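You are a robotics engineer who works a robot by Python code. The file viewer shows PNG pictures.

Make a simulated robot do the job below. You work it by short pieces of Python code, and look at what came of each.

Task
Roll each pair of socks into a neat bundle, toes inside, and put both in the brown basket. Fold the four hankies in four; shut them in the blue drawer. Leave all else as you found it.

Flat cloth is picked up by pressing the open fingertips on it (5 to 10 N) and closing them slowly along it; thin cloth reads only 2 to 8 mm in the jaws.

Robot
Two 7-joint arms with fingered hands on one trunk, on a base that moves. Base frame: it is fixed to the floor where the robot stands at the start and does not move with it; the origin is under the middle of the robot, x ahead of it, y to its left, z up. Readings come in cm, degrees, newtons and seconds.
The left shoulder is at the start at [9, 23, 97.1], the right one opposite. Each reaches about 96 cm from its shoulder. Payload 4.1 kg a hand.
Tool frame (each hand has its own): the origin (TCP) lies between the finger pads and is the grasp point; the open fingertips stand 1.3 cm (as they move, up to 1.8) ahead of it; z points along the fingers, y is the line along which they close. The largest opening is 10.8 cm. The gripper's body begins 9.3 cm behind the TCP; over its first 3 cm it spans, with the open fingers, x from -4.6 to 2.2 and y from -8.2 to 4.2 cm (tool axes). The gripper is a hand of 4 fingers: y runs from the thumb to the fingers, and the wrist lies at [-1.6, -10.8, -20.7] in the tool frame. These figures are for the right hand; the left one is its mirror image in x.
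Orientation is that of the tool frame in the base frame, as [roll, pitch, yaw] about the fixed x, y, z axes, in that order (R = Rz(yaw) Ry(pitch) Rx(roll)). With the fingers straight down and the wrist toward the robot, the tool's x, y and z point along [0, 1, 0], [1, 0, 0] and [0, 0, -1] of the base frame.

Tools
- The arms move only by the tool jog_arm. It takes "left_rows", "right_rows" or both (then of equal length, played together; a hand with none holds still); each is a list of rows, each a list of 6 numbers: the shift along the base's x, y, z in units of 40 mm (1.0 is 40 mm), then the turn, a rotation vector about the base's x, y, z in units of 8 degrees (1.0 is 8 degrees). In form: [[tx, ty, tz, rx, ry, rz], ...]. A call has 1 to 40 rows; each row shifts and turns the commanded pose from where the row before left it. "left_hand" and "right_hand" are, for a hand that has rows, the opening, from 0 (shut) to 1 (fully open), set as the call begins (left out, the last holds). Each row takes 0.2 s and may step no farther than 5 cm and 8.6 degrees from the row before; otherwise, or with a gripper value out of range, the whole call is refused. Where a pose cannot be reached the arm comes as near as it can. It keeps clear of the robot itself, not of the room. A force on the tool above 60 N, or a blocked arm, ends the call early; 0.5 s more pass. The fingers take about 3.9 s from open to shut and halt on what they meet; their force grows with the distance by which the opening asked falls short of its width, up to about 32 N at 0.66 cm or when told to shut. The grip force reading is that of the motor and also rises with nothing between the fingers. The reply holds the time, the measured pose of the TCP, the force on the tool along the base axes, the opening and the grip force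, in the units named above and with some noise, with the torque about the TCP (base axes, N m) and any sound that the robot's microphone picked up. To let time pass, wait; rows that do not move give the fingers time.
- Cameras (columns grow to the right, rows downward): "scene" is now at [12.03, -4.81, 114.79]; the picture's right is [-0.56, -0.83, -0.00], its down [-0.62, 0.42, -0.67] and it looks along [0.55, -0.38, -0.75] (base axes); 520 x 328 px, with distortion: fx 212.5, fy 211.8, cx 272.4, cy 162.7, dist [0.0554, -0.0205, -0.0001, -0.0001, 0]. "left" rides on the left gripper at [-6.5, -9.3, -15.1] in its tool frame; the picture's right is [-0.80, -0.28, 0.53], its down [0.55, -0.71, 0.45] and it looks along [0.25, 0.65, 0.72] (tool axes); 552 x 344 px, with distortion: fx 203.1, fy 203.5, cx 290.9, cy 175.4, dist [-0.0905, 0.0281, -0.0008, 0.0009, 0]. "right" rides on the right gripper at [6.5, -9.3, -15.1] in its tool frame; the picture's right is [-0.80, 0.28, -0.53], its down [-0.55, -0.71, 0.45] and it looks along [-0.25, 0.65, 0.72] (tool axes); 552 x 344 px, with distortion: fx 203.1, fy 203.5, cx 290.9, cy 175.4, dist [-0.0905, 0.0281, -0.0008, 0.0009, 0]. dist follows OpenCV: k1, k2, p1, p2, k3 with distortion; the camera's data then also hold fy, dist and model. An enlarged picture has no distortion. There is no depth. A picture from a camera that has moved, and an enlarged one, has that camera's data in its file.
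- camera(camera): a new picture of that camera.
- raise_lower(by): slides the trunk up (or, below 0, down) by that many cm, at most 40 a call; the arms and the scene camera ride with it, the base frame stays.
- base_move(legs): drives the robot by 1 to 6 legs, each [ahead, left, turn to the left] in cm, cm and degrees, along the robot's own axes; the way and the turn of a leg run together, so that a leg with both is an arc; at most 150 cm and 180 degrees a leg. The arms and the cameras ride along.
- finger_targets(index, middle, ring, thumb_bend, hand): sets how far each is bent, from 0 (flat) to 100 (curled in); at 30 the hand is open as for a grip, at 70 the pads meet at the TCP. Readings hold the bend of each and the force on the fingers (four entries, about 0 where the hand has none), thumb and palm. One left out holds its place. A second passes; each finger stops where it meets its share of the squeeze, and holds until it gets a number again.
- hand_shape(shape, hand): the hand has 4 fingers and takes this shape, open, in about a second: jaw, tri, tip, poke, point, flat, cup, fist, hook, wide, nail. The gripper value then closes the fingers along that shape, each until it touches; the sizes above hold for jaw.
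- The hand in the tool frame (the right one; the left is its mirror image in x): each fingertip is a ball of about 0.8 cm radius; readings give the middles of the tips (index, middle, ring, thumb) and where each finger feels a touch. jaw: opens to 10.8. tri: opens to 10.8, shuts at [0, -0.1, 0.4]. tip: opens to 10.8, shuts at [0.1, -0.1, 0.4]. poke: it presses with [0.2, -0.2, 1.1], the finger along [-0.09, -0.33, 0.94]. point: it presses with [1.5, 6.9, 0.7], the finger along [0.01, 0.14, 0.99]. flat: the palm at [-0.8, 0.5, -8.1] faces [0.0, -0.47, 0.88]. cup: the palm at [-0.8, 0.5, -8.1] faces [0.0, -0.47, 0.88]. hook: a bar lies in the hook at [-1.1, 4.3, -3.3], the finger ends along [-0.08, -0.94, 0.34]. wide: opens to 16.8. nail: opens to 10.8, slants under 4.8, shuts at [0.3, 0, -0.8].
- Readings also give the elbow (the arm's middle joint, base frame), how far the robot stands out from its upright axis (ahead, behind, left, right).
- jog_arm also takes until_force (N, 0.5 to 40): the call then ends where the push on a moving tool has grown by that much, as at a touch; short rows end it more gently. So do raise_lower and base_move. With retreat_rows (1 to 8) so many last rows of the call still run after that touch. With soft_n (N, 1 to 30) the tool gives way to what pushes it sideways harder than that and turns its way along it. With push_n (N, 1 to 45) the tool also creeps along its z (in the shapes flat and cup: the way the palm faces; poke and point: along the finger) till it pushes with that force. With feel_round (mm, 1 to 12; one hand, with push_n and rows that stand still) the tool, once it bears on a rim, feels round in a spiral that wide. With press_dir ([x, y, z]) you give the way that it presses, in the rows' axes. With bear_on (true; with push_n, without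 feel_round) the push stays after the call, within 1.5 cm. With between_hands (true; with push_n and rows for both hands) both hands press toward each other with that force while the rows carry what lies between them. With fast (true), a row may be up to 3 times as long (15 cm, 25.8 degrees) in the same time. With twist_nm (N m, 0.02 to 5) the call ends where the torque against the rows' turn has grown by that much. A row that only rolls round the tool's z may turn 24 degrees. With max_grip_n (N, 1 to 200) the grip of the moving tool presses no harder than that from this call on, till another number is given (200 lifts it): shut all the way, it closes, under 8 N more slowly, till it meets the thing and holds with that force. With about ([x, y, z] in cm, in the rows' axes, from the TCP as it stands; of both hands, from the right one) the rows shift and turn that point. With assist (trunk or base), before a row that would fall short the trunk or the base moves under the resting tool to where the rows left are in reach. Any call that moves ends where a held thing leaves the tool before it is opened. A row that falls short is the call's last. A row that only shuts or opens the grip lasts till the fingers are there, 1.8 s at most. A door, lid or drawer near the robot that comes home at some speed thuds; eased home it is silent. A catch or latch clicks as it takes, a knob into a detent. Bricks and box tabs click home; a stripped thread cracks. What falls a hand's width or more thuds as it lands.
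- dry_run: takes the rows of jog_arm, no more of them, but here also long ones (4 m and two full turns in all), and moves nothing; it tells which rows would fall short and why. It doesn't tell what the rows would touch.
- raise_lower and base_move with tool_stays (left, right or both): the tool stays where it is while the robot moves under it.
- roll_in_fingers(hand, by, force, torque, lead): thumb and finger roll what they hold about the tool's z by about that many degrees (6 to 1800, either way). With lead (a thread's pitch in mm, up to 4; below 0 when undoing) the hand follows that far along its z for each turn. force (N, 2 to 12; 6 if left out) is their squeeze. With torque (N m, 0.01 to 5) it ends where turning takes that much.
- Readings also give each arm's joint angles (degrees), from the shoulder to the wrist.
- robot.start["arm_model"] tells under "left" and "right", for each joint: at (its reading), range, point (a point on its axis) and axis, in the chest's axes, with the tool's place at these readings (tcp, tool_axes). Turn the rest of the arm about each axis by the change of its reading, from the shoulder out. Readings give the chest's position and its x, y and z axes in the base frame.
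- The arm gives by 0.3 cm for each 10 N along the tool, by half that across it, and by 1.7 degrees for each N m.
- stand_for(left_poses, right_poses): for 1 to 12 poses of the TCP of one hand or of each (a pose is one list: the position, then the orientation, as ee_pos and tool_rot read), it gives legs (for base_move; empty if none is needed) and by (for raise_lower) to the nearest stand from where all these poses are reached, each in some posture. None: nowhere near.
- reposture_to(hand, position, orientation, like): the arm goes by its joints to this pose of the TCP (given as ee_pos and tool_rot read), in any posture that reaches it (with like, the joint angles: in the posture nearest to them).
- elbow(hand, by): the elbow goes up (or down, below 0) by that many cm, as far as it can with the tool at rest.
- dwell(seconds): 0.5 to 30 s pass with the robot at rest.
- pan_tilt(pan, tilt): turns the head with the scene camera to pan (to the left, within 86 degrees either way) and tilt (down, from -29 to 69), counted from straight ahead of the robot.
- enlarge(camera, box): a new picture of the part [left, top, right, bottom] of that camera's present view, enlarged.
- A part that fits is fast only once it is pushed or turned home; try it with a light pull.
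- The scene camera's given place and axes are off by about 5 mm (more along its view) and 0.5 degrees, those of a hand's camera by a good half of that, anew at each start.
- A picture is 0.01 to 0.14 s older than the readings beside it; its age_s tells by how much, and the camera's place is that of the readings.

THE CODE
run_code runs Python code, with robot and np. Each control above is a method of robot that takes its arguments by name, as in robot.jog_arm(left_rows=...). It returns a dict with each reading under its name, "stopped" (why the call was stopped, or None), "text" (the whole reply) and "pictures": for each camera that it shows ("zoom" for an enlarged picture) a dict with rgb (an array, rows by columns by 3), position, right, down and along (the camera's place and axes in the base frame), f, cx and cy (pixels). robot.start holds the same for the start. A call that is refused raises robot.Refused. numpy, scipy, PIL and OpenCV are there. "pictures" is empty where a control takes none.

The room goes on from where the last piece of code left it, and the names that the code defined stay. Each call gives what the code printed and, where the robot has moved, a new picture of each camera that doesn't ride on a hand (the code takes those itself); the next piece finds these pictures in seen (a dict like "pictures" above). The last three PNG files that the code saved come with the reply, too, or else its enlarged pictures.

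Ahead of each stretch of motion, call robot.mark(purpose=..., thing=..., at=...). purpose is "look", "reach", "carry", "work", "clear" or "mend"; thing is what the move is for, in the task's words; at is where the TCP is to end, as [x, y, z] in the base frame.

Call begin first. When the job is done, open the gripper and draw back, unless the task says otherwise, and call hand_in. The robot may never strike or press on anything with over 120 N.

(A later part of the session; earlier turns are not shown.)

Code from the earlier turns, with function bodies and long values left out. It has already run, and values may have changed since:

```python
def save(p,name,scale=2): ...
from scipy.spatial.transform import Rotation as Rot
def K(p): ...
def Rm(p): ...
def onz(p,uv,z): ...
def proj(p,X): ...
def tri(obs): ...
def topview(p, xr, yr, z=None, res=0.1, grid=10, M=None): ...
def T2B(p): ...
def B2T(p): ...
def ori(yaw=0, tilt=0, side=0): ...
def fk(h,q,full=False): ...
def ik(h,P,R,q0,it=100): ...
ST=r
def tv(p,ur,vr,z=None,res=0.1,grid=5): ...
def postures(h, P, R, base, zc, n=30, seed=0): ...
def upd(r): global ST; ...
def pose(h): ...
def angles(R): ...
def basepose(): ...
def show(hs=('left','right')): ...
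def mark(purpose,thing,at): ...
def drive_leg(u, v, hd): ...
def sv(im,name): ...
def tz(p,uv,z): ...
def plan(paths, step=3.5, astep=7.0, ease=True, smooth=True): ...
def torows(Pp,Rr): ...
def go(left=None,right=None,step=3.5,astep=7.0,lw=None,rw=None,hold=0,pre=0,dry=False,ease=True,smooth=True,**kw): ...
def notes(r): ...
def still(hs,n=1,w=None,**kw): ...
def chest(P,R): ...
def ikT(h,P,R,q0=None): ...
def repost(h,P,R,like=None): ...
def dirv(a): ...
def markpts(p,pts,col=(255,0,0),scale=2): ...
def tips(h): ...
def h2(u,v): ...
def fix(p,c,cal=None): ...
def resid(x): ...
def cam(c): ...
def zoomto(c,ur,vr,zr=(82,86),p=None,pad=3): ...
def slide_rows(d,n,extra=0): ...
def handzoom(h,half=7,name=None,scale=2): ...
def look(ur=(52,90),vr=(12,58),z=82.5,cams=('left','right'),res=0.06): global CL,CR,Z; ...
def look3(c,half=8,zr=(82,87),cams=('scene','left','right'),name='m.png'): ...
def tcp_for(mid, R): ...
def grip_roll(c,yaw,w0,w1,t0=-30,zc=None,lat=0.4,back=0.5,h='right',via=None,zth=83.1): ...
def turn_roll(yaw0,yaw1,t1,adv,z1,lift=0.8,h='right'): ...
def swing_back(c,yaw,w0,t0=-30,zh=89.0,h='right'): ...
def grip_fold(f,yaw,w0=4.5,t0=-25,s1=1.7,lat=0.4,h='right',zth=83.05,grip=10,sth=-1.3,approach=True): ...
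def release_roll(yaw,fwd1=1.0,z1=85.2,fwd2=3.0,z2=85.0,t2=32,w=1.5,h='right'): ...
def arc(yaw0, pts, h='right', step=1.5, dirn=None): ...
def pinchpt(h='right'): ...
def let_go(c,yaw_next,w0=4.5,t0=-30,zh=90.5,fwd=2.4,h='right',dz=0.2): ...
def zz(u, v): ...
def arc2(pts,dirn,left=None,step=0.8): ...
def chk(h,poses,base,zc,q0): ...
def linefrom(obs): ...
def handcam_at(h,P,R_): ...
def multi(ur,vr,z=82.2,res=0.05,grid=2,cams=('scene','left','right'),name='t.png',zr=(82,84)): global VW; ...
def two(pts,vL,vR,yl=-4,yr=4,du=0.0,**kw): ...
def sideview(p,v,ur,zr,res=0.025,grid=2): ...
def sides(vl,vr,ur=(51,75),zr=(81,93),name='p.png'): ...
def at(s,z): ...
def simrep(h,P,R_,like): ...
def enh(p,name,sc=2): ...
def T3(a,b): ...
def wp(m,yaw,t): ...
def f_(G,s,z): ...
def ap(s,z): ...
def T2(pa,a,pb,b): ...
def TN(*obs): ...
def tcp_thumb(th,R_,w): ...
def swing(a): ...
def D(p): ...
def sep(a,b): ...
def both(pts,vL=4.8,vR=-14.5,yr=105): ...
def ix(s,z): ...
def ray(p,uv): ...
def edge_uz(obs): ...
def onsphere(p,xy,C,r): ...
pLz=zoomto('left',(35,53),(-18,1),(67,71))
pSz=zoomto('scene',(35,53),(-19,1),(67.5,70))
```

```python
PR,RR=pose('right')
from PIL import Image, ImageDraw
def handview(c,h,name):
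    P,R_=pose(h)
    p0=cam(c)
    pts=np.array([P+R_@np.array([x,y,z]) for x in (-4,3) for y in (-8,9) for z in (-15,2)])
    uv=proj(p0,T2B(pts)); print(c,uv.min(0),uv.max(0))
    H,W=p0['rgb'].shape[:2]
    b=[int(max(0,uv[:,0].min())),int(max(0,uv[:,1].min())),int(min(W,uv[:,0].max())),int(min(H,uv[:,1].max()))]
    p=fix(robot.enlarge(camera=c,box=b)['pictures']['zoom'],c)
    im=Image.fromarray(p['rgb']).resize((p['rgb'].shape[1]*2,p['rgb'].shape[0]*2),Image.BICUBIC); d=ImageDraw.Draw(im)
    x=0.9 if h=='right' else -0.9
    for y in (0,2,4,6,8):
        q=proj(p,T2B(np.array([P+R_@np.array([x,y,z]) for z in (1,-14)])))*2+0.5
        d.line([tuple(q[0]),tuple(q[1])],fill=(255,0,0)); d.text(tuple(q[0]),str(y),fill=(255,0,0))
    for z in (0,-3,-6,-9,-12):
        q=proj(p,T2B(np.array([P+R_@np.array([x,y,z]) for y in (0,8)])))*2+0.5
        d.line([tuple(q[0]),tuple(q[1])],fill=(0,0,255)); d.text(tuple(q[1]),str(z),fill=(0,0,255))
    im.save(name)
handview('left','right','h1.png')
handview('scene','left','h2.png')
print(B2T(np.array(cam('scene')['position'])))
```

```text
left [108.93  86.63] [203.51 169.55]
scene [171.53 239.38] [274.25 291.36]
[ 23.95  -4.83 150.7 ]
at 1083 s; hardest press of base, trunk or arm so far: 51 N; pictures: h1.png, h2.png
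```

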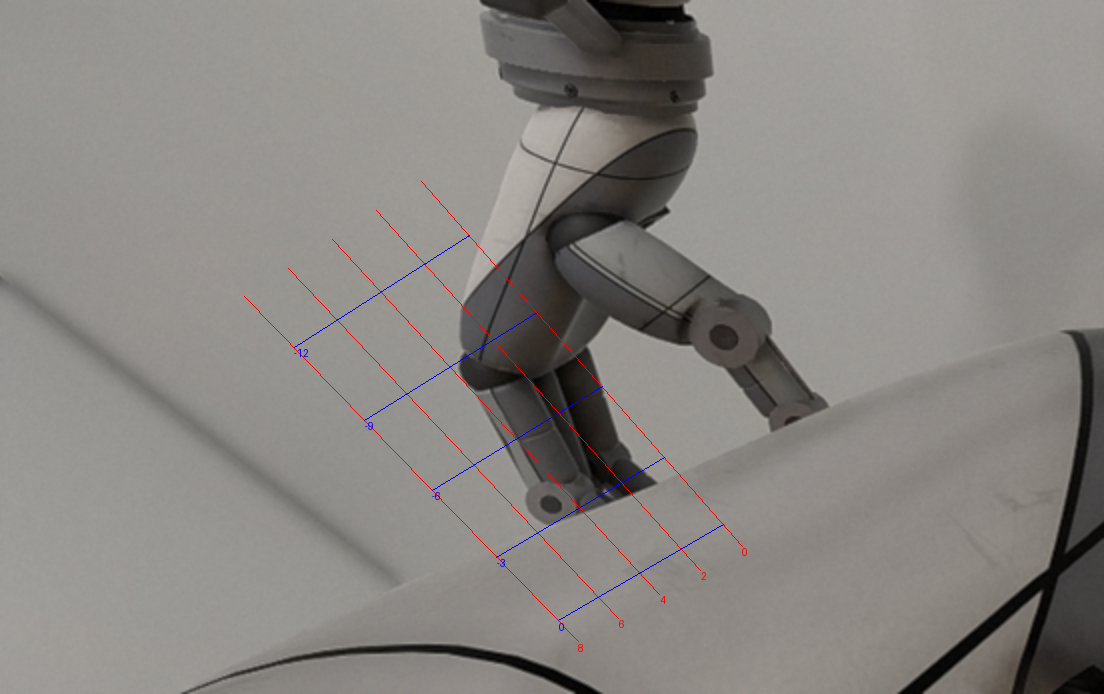

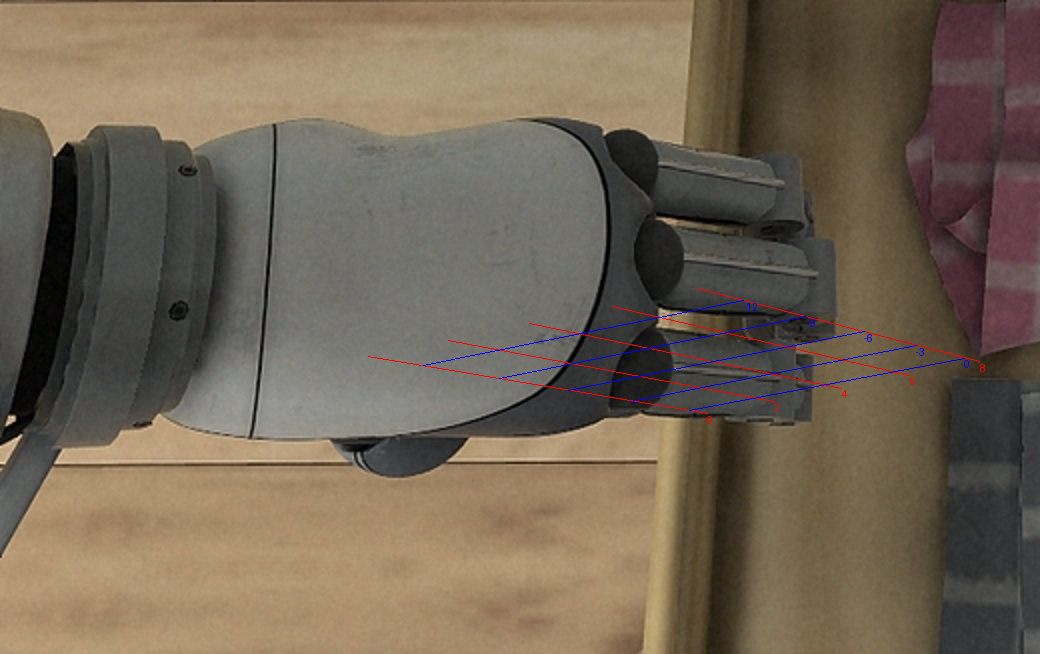

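```python
def fore(h,q,base=None,zc=132.3):
    base=basepose() if base is None else base
    Rb=Rot.from_euler('z',base[2],degrees=True).as_matrix()
    P,Rt,pts,axs=fk(h,np.array(q,float),True)
    pts=pts@Rb.T+[base[0],base[1],zc]; axs=axs@Rb.T
    return pts,axs
for nm,q in [('touch',[24,26,-110,94,-71,-97,118]),('slide',[44,26,-90,110,4,-84,98]),('now',ST['left_joint angles'])]:
    pts,axs=fore('left',q); print(nm,'p4..6',pts[3:].round(1).tolist(),'ax6',axs[5].round(2))
path=[((36,-3,87.5),ori(-55,-16)),((40,-10,85.5),ori(-20,-9)),((42.3,-12,79.5),ori(-6,-5)),((43.2,-12,74.8),ori(-5,-4))]
path2=[((44.6,-12,72),ori(-5,-2.5)),((45.6,-12,70.3),ori(-5,-1)),((45.6,-12,68.7),ori(-5,-1))]
r=go(left=path+path2,dry=True)
q=np.array(ST['left_joint angles'],float); base=basepose(); Rb=Rot.from_euler('z',base[2],degrees=True).as_matrix()
for P,R_ in path+path2:
    q,e=ik('left',Rb.T@(np.array(P,float)-[base[0],base[1],132.3]),Rb.T@R_,q)
    pts,axs=fore('left',q); print(P,q.round(),'elb',pts[3].round(),'p6',pts[5].round(1),'ax6',axs[5].round(2))
```

```text
touch p4..6 [[33.5, 32.1, 99.5], [31.7, 24.4, 91.8], [24.8, 2.6, 86.9], [30.2, 1.6, 86.9]] ax6 [ 0.08  0.47 -0.88]
slide p4..6 [[46.1, 29.4, 107.4], [46.8, 19.1, 103.5], [48.6, -4.2, 104.0], [52.0, -4.6, 99.7]] ax6 [-0.76  0.21 -0.61]
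now p4..6 [[25.2, 52.1, 114.2], [26.2, 43.7, 107.2], [32.6, 22.0, 101.1], [33.1, 17.3, 98.3]] ax6 [-0.89  0.16 -0.43]
16 rows; every row is in reach
left fingertips at the last pose, as now bent (base frame): [[42.4, -25.4, 68.4], [43.1, -23.6, 68.4], [43.7, -22.0, 68.8], [38.7, -22.9, 68.4]]
(36, -3, 87.5) [ -2.  43. -79. 137. -23. -48.  38.] elb [ 18.  43. 102.] p6 [ 28.1  11.1 104.4] ax6 [-0.86 -0.15 -0.49]
(40, -10, 85.5) [-11.  12. -73. 121. -41. -75.  49.] elb [11. 24. 95.] p6 [ 27.5  -3.7 104.3] ax6 [-0.72 -0.44 -0.54]
(42.3, -12, 79.5) [-12.   3. -68. 105. -45. -74.  60.] elb [11. 18. 94.] p6 [30.  -9.1 99.2] ax6 [-0.69 -0.43 -0.58]
(43.2, -12, 74.8) [-11.   3. -66.  96. -45. -69.  65.] elb [12. 18. 94.] p6 [31.2 -9.3 94.7] ax6 [-0.72 -0.36 -0.6 ]
(44.6, -12, 72) [ -9.   2. -65.  91. -42. -66.  67.] elb [14. 18. 94.] p6 [33.1 -9.4 92.2] ax6 [-0.74 -0.33 -0.58]
(45.6, -12, 70.3) [ -7.   2. -63.  88. -40. -65.  67.] elb [15. 17. 94.] p6 [34.6 -9.4 90.8] ax6 [-0.76 -0.33 -0.57]
(45.6, -12, 68.7) [ -7.   2. -63.  85. -40. -63.  69.] elb [15. 17. 94.] p6 [34.6 -9.4 89.2] ax6 [-0.76 -0.29 -0.58]
at 1083 s; hardest press of base, trunk or arm so far: 51 N; pictures: scene
```

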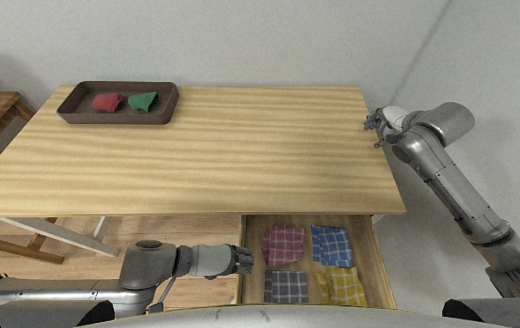

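```python
mark('mend','pink hanky',(45.6,-12,68.8))
r=go(left=path+path2[:1],lw=5.2,step=2.2,astep=6)
show(['left']); print(tips('left').round(1))
pL=cam('left'); save(pL,'l.png',2)
pLz=zoomto('left',(38,54),(-20,-1),(67,71)); enh(pLz,'lz.png')
sv(tv(pLz,(34,54),(-20,2),z=68.4,res=0.025,grid=2),'t.png')
```

```text
>> left joints allow a turn about the tool's z of: [130.0, -20.0]
  >> hardest press of base, trunk or arm so far: 51 N
  >> stops so far: 1
left pos [ 44.57 -12.    71.98] ypr [-5.  -2.7  0.1] F [ 0.3 -1.9  0.2] w 4.94 gf 0.0 ff [0.0, 0.1, 0.0, 0.0, 0.0, 0.0] q [ -7.   4. -66.  92. -42. -67.  68.] elb [14. 18. 94.]
t 1087.8 base [11.   -5.09 -0.3 ] chest z 132.3
[[ 47.8 -13.2  71.8]
 [ 48.  -11.4  71.8]
 [ 48.1  -9.6  72.2]
 [ 41.3 -11.4  71.5]]
at 1088 s; hardest press of base, trunk or arm so far: 51 N; pictures: scene, l.png, lz.png, t.png
```

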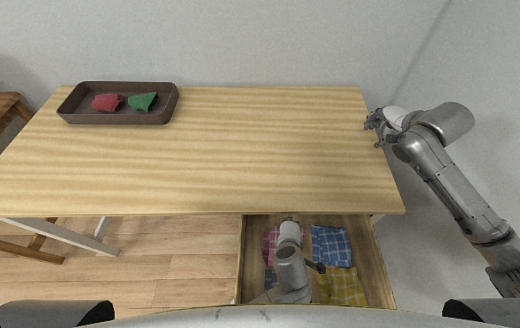

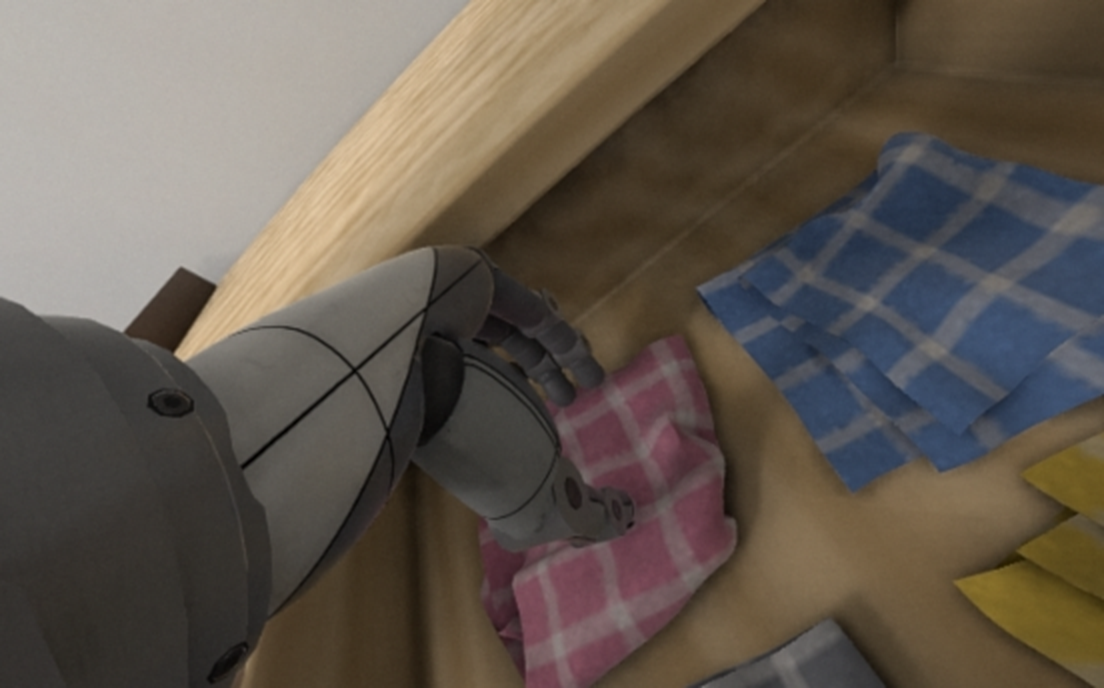

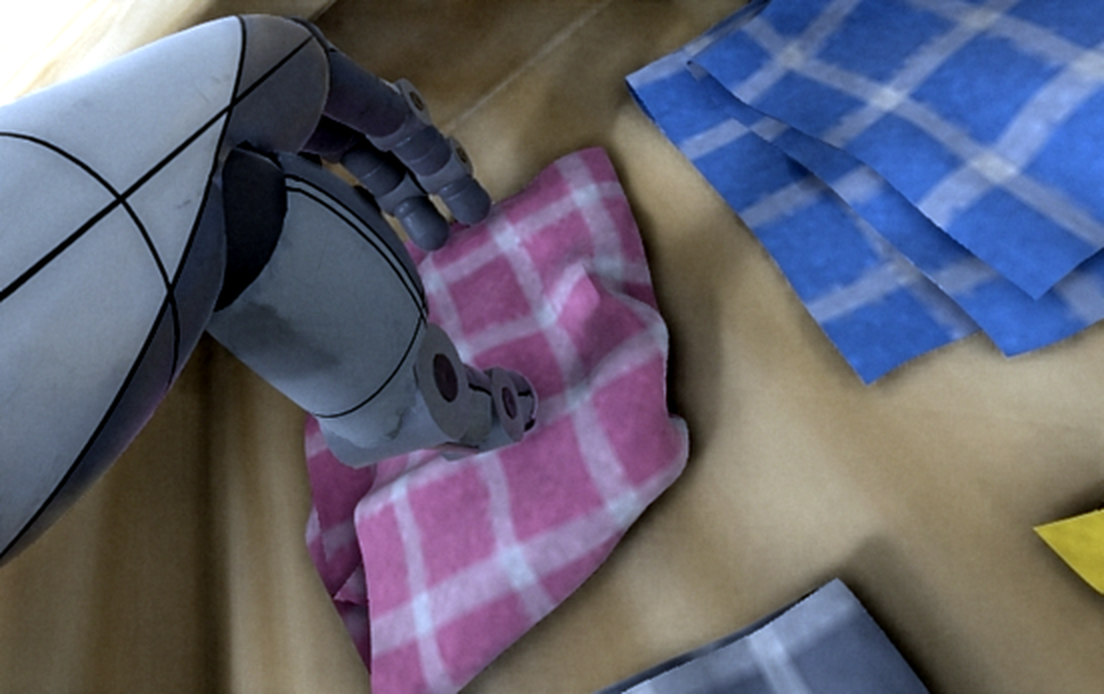

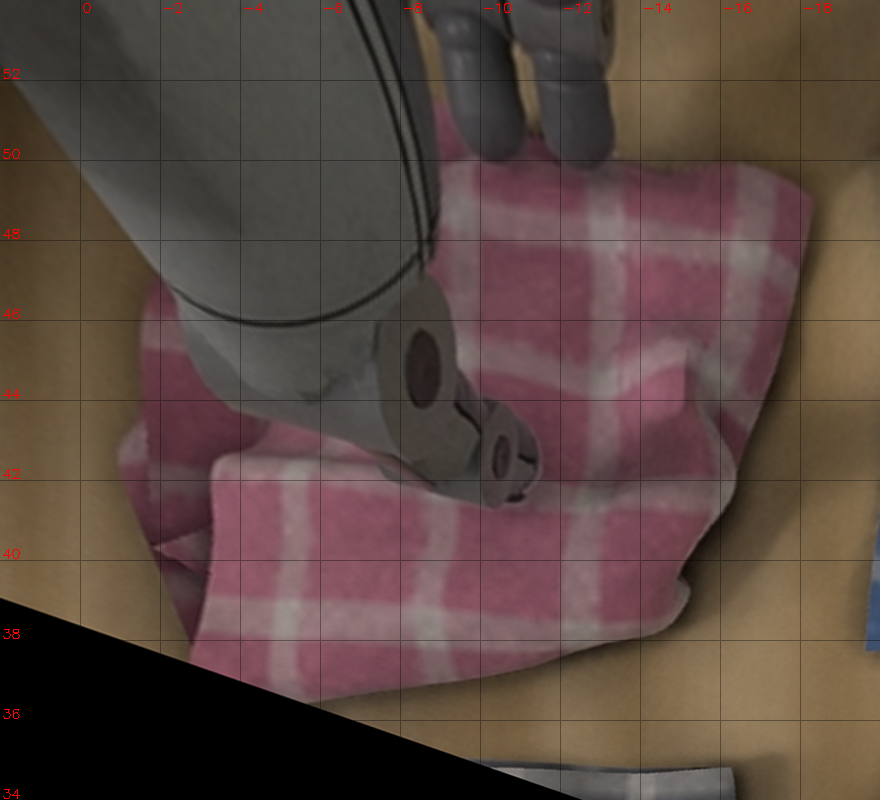

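```python
r=go(left=[((45.45,-12.3,70.6),ori(-5,-1)),((45.5,-12.3,69.3),ori(-5,-0.5))],step=0.8,astep=3)
r=still(['left'],4,push_n=7)
show(['left']); print(tips('left').round(1))
r=upd(robot.jog_arm(left_rows=slide_rows(-2.0*dirv(-5),9,3),left_hand=0,push_n=7,max_grip_n=10)); notes(r)
show(['left']); print(tips('left').round(1))
pLz=zoomto('left',(36,52),(-20,-1),(67,71)); enh(pLz,'lz0.png')
P,R_=pose('left')
if ST['left_gripper_force']>6:
    r=go(left=[((43.3,-12.1,74),ori(-5,-2))],step=0.7)
    show(['left'])
    pLz=zoomto('left',(35,52),(-20,-1),(67,75)); enh(pLz,'lz.png')
    pSz=zoomto('scene',(33,53),(-21,3),(67,75)); enh(pSz,'sz.png')
```

```text
>> left joints allow a turn about the tool's z of: [130.0, -20.0]
  >> hardest press of base, trunk or arm so far: 51 N
  >> stops so far: 1
  >> left_mean force: [-2.06, -1.0, 6.12]
  >> right_mean force: [1.8, -0.12, 0.61]
  >> left joints allow a turn about the tool's z of: [120.0, -20.0]
  >> hardest press of base, trunk or arm so far: 51 N
  >> stops so far: 1
left pos [ 45.53 -12.3   69.43] ypr [-5.1 -0.3  0.2] F [-1.  -1.5  8.1] w 5.27 gf 0.0 ff [0.0, 0.1, 0.1, 0.0, 0.1, 0.0] q [ -6.   2. -65.  87. -39. -65.  69.] elb [15. 17. 94.]
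t 1090.2 base [11.   -5.09 -0.3 ] chest z 132.31
[[ 48.8 -13.5  69.1]
 [ 49.  -11.7  69.1]
 [ 49.1  -9.9  69.5]
 [ 42.2 -11.7  69.1]]
  >> left_mean force: [1.42, -1.89, 6.81]
  >> right_mean force: [1.75, -0.11, 0.61]
  >> left joints allow a turn about the tool's z of: [130.0, -20.0]
  >> hardest press of base, trunk or arm so far: 51 N
  >> stops so far: 1
left pos [ 43.58 -12.17  69.5 ] ypr [-5.1 -0.5  0.2] F [ 1.6 -1.5  6.6] w 0.0 gf 9.5 ff [0.1, 0.0, 0.0, 0.0, 0.0, 0.1] q [ -8.   3. -66.  88. -41. -65.  69.] elb [14. 18. 94.]
t 1093.1 base [11.   -5.09 -0.3 ] chest z 132.31
[[ 43.7 -13.   69.1]
 [ 44.2 -11.2  69. ]
 [ 43.9  -9.5  69.5]
 [ 42.2 -12.   69.1]]
  >> left joints allow a turn about the tool's z of: [130.0, -20.0]
  >> hardest press of base, trunk or arm so far: 51 N
  >> stops so far: 1
left pos [ 43.19 -12.02  73.6 ] ypr [-5.1 -1.7  0. ] F [-1.8 -1.7 -2.4] w 0.0 gf 9.9 ff [0.0, 0.1, 0.0, 0.0, 0.0, 0.1] q [-10.   4. -66.  96. -42. -70.  65.] elb [13. 18. 94.]
t 1095.2 base [11.   -5.09 -0.3 ] chest z 132.3
at 1095 s; hardest press of base, trunk or arm so far: 51 N; pictures: scene, lz0.png, lz.png, sz.png
```

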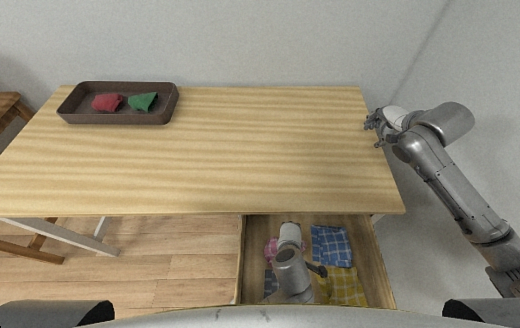

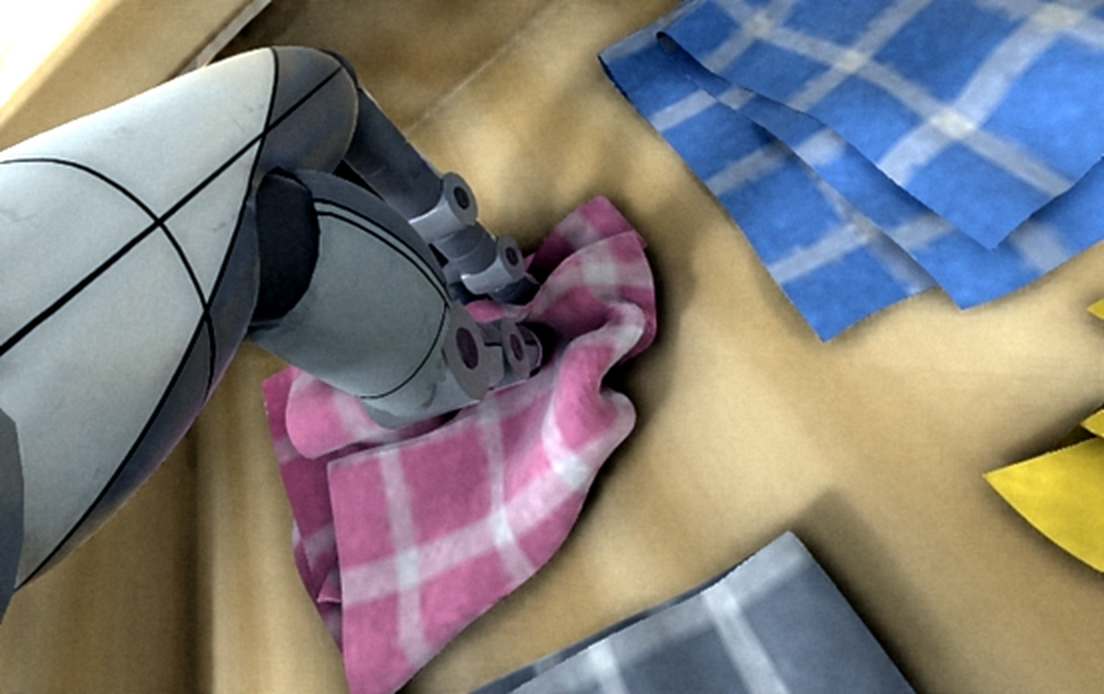

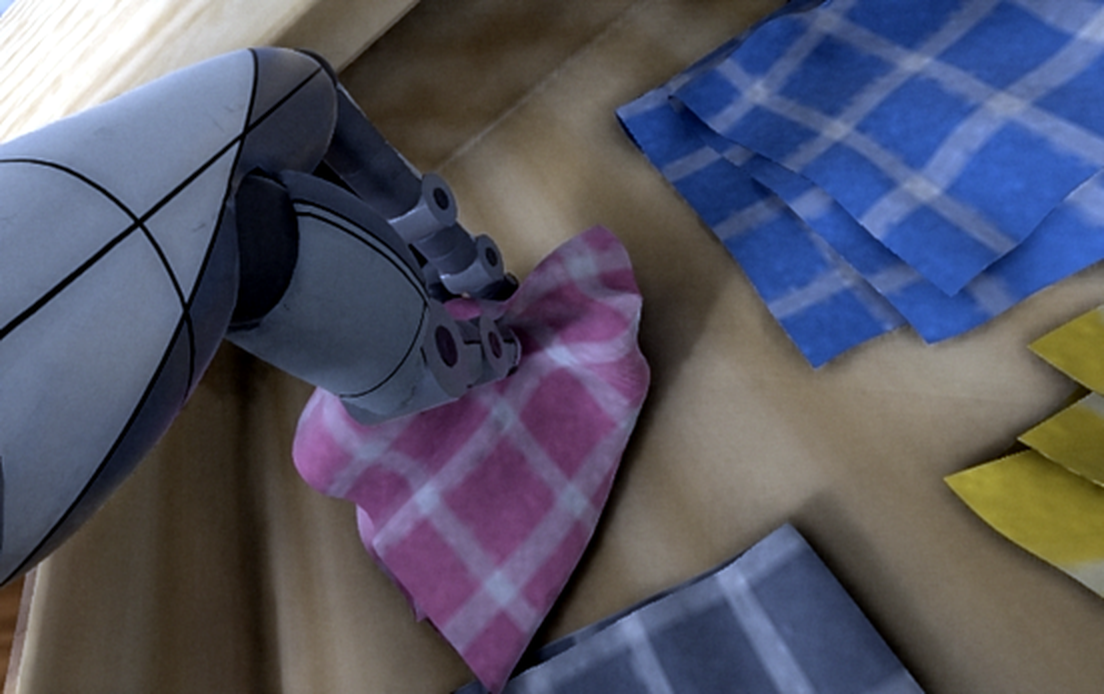

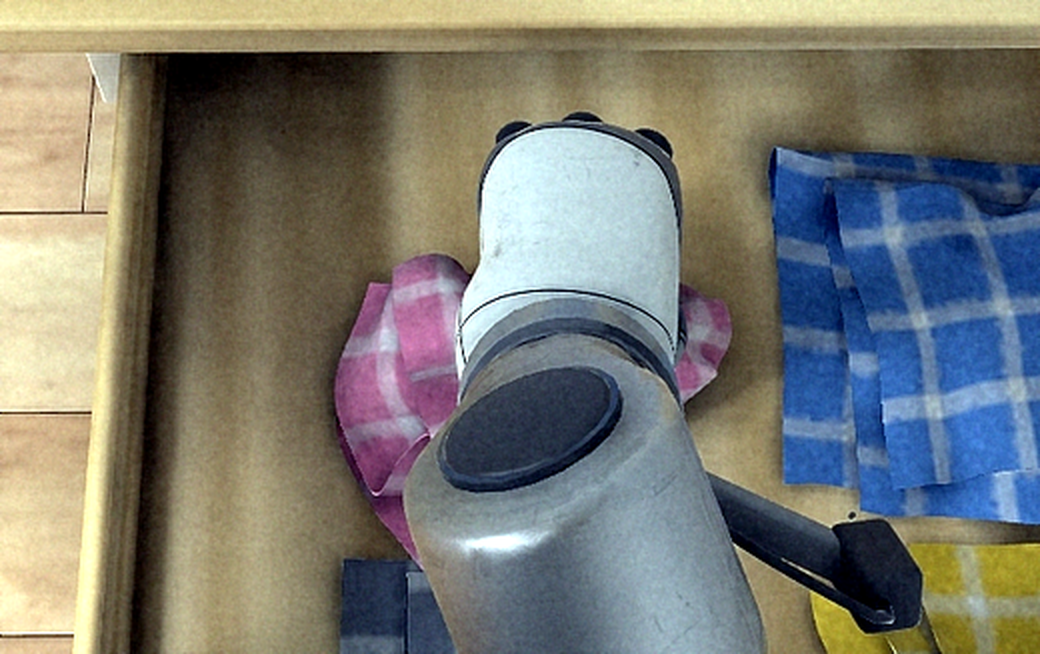

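```python
path=[((43.5,-11,80),ori(-8,-5)),((44,-9.5,88),ori(-18,-10)),((45,-8.5,96),ori(-32,-14))]
r=go(left=path,dry=True)
if 'every row' in r['text']:
    r=go(left=path,step=1.2,astep=4)
    show(['left'])
    pL=cam('left'); save(pL,'l.png',2)
    pLz=zoomto('left',(37,53),(-18,0),(70,96)); enh(pLz,'lz.png')
    pSz=zoomto('scene',(33,55),(-21,3),(67,96)); enh(pSz,'sz.png')
```

```text
8 rows; every row is in reach
left fingertips at the last pose, as now bent (base frame): [[40.6, -21.1, 95.7], [42.2, -20.1, 95.6], [43.1, -18.6, 96.0], [40.2, -19.4, 95.3]]
  >> left joints allow a turn about the tool's z of: [310.0, 0.0]
  >> hardest press of base, trunk or arm so far: 51 N
  >> stops so far: 1
left pos [45.03 -8.58 96.05] ypr [-32.  -14.2   0. ] F [-1.3 -2.3 -2.1] w 0.0 gf 10.2 ff [0.0, 0.0, 0.1, 0.0, 0.0, 0.0] q [  1.  15. -70. 138. -25. -83.  34.] elb [20. 26. 95.]
t 1099.9 base [11.   -5.09 -0.3 ] chest z 132.32
at 1100 s; hardest press of base, trunk or arm so far: 51 N; pictures: scene, l.png, lz.png, sz.png
```

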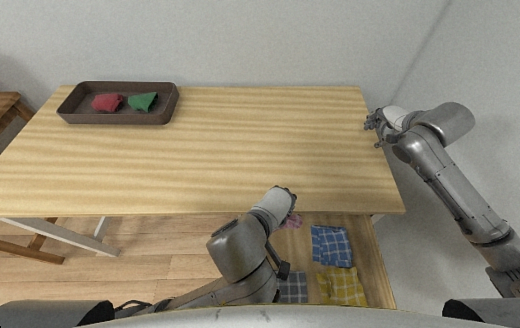

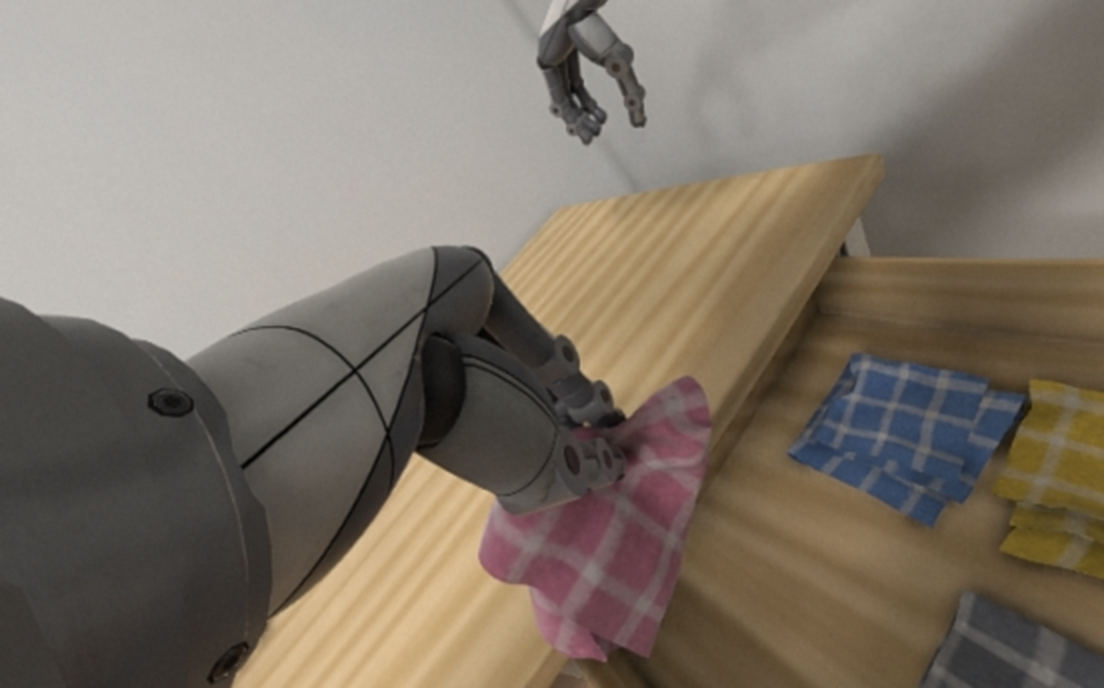

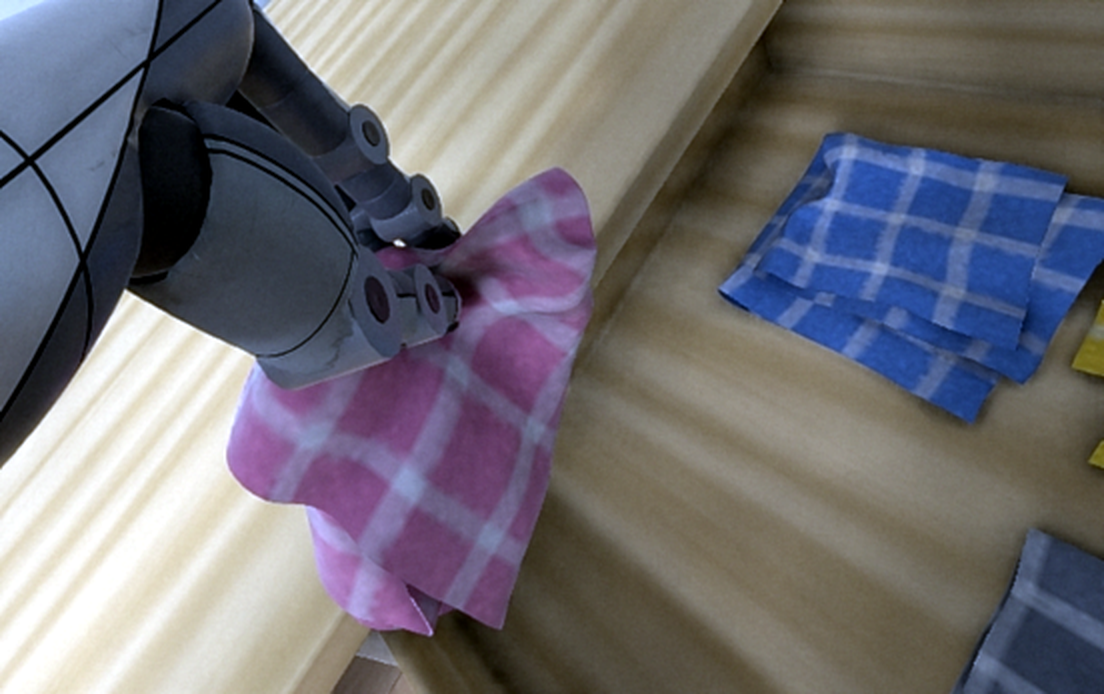

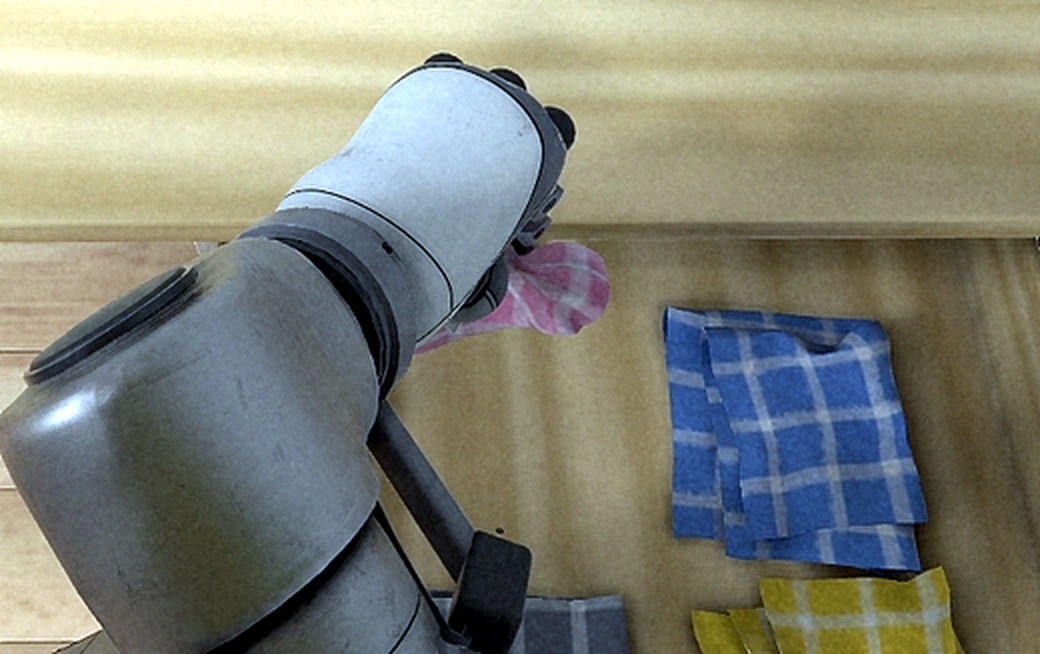

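```python
mark('mend','pink hanky',(72,-6,84.2))
path=[((52,-7.8,96),ori(-22,-12)),((59,-7,93.5),ori(-14,-7)),((64.5,-6.5,89.5),ori(-10,-2)),((69,-6.2,85.8),ori(-10,2)),((72,-6.5,84.1),ori(-10,2))]
r=go(left=path,dry=True)
if 'every row' in r['text']:
    r=go(left=path,step=1.6,astep=4)
    show(['left'])
    r=go(left=[((73.6,-6.8,84.4),ori(-10,-4))],step=0.35,astep=3,lw=3.0,ease=False,hold=1)
    r=go(left=[((75.5,-7,85.2),ori(-10,-8)),((76,-2,90),ori(-25,-14)),((72,8,94),ori(-45,-18))],step=2,astep=5)
    show(['left'])
    multi((56,84),(-20,8),z=82.6,res=0.045,grid=2,cams=('scene','left','right'),name='t1.png')
    enh(VW['scene'],'sz.png'); enh(VW['left'],'lz.png')
```

```text
10 rows; every row is in reach
left fingertips at the last pose, as now bent (base frame): [[67.4, -26.5, 83.7], [68.5, -24.9, 83.5], [68.8, -23.2, 84.1], [66.3, -25.0, 83.7]]
  >> left joints allow a turn about the tool's z of: [140.0, -60.0]
  >> hardest press of base, trunk or arm so far: 51 N
  >> stops so far: 1
left pos [71.95 -6.48 84.11] ypr [-9.9  2.2 -0.1] F [-1.6 -1.2  1.9] w 0.0 gf 10.2 ff [0.0, 0.1, 0.0, 0.0, 0.0, 0.0] q [ 30.  12. -53.  91.   4. -76.  53.] elb [ 40.  22. 101.]
t 1104.8 base [11.   -5.09 -0.3 ] chest z 132.32
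  >> left joints allow a turn about the tool's z of: [150.0, -60.0]
  >> hardest press of base, trunk or arm so far: 51 N
  >> stops so far: 1
  >> left joints allow a turn about the tool's z of: [30.0, -130.0]
  >> hardest press of base, trunk or arm so far: 51 N
  >> stops so far: 1
left pos [71.99  8.12 93.97] ypr [-44.7 -18.1  -0.4] F [-0.5 -3.  -0.4] w 2.83 gf 0.1 ff [0.0, 0.0, 0.0, 0.1, 0.0, 0.1] q [ 30.  51. -54. 114.  32. -34.  27.] elb [ 37.  45. 112.]
t 1109.2 base [11.   -5.09 -0.3 ] chest z 132.28
at 1109 s; hardest press of base, trunk or arm so far: 51 N; pictures: scene, t1.png, sz.png, lz.png
```

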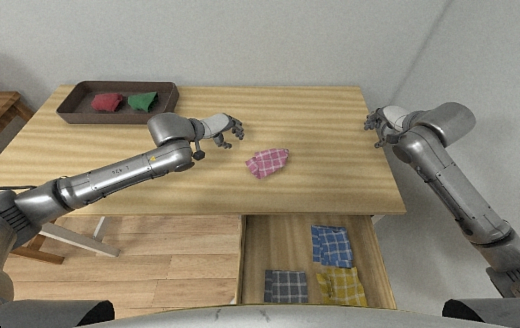

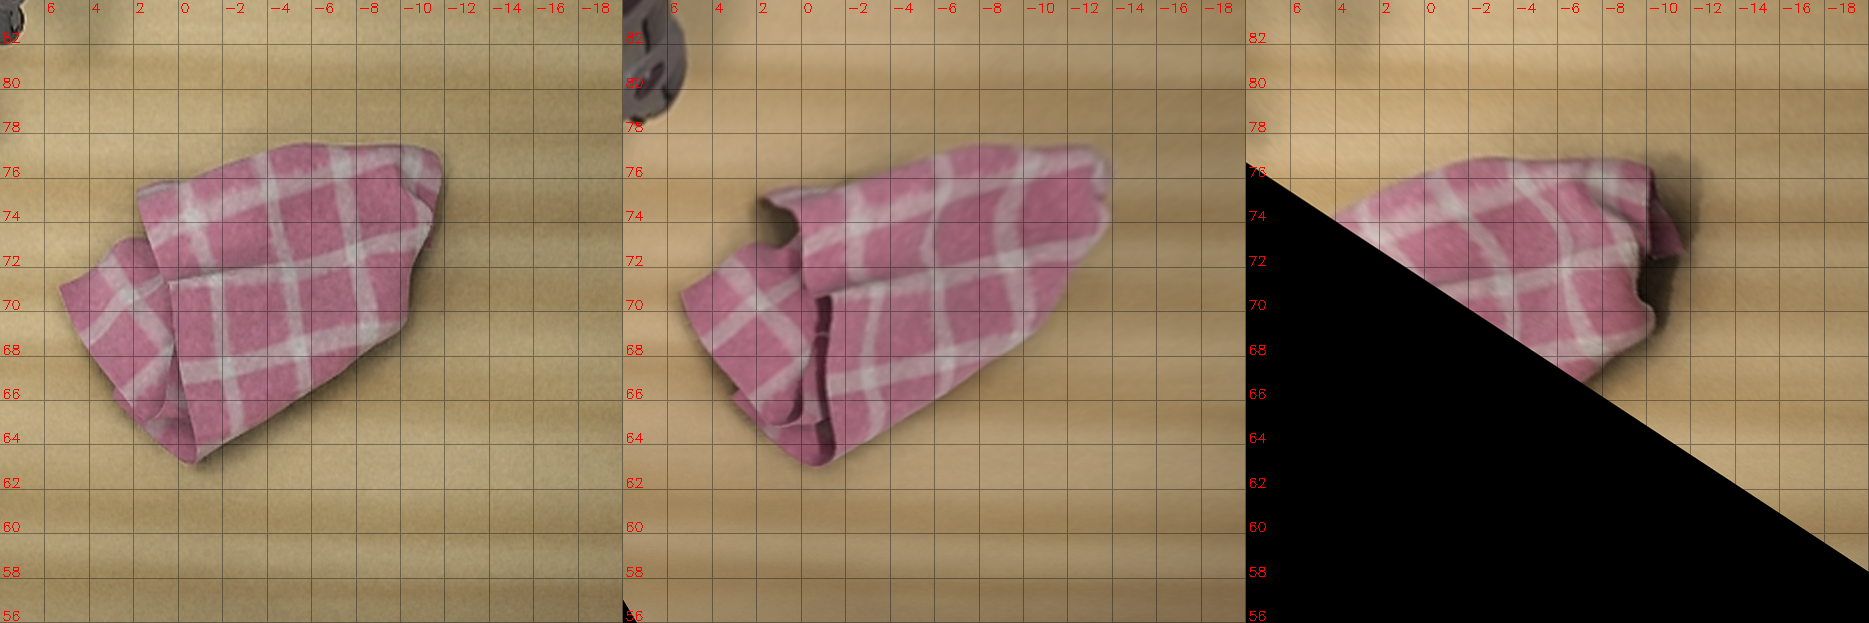

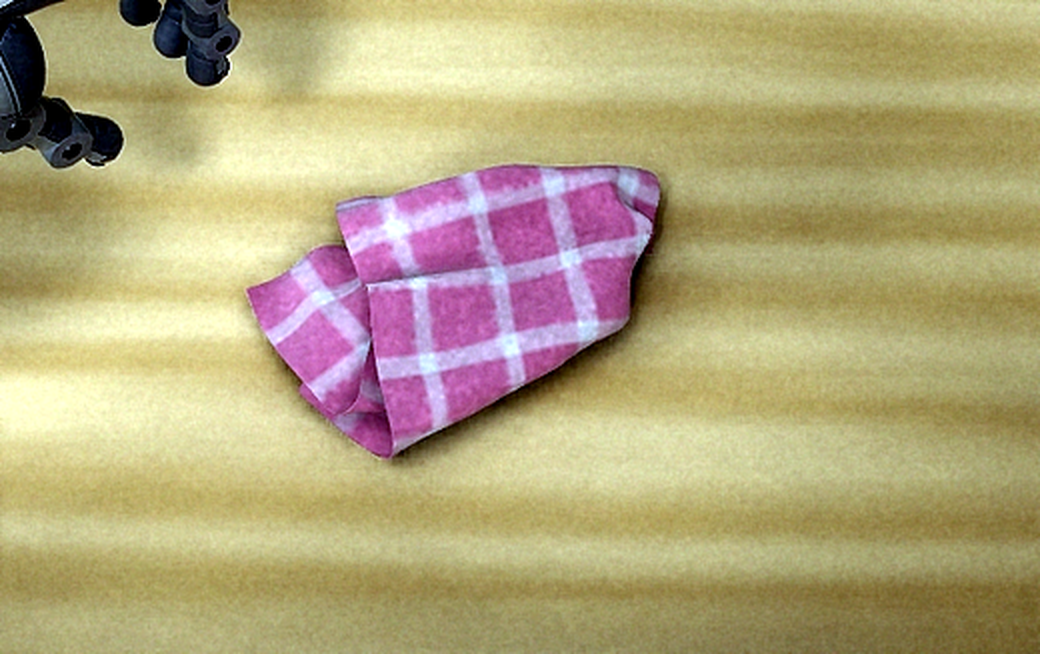

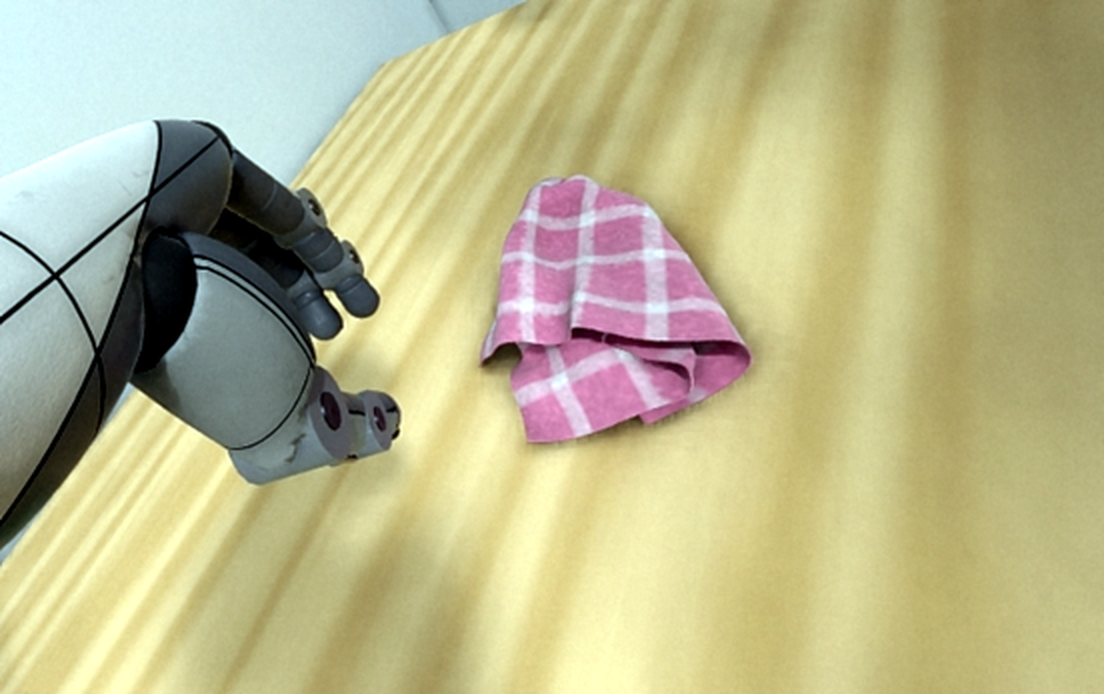

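```python
A=zoomto('scene',(69,79),(-5,6),(82,86)); enh(A,'sz.png')
B=zoomto('left',(69,79),(-4,5),(82,86)); enh(B,'lz.png')
C_=zoomto('right',(69,79),(-13,5),(82,86)); enh(C_,'rz.png')
print(TN((VW['scene'],(397,230)),(VW['left'],(527,305))))
print(TN((VW['scene'],(368,285)),(VW['left'],(570,338))))
print(TN((VW['scene'],(480,200)),(VW['left'],(530,258))))
print(TN((VW['scene'],(498,272)),(VW['left'],(585,258))))
print(TN((VW['scene'],(248,290)),(VW['left'],(527,442))))
```

```text
(array([72.2, -0.9, 85.1]), [0.07, 0.07])
(array([69.9,  0.3, 84.3]), [0.19, 0.19])
(array([73.4, -4.2, 85.1]), [0.26, 0.26])
(array([70.6, -5. , 84.2]), [0.13, 0.13])
(array([71.1,  5.3, 82.3]), [0.1, 0.1])
at 1109 s; hardest press of base, trunk or arm so far: 51 N; pictures: sz.png, lz.png, rz.png
```

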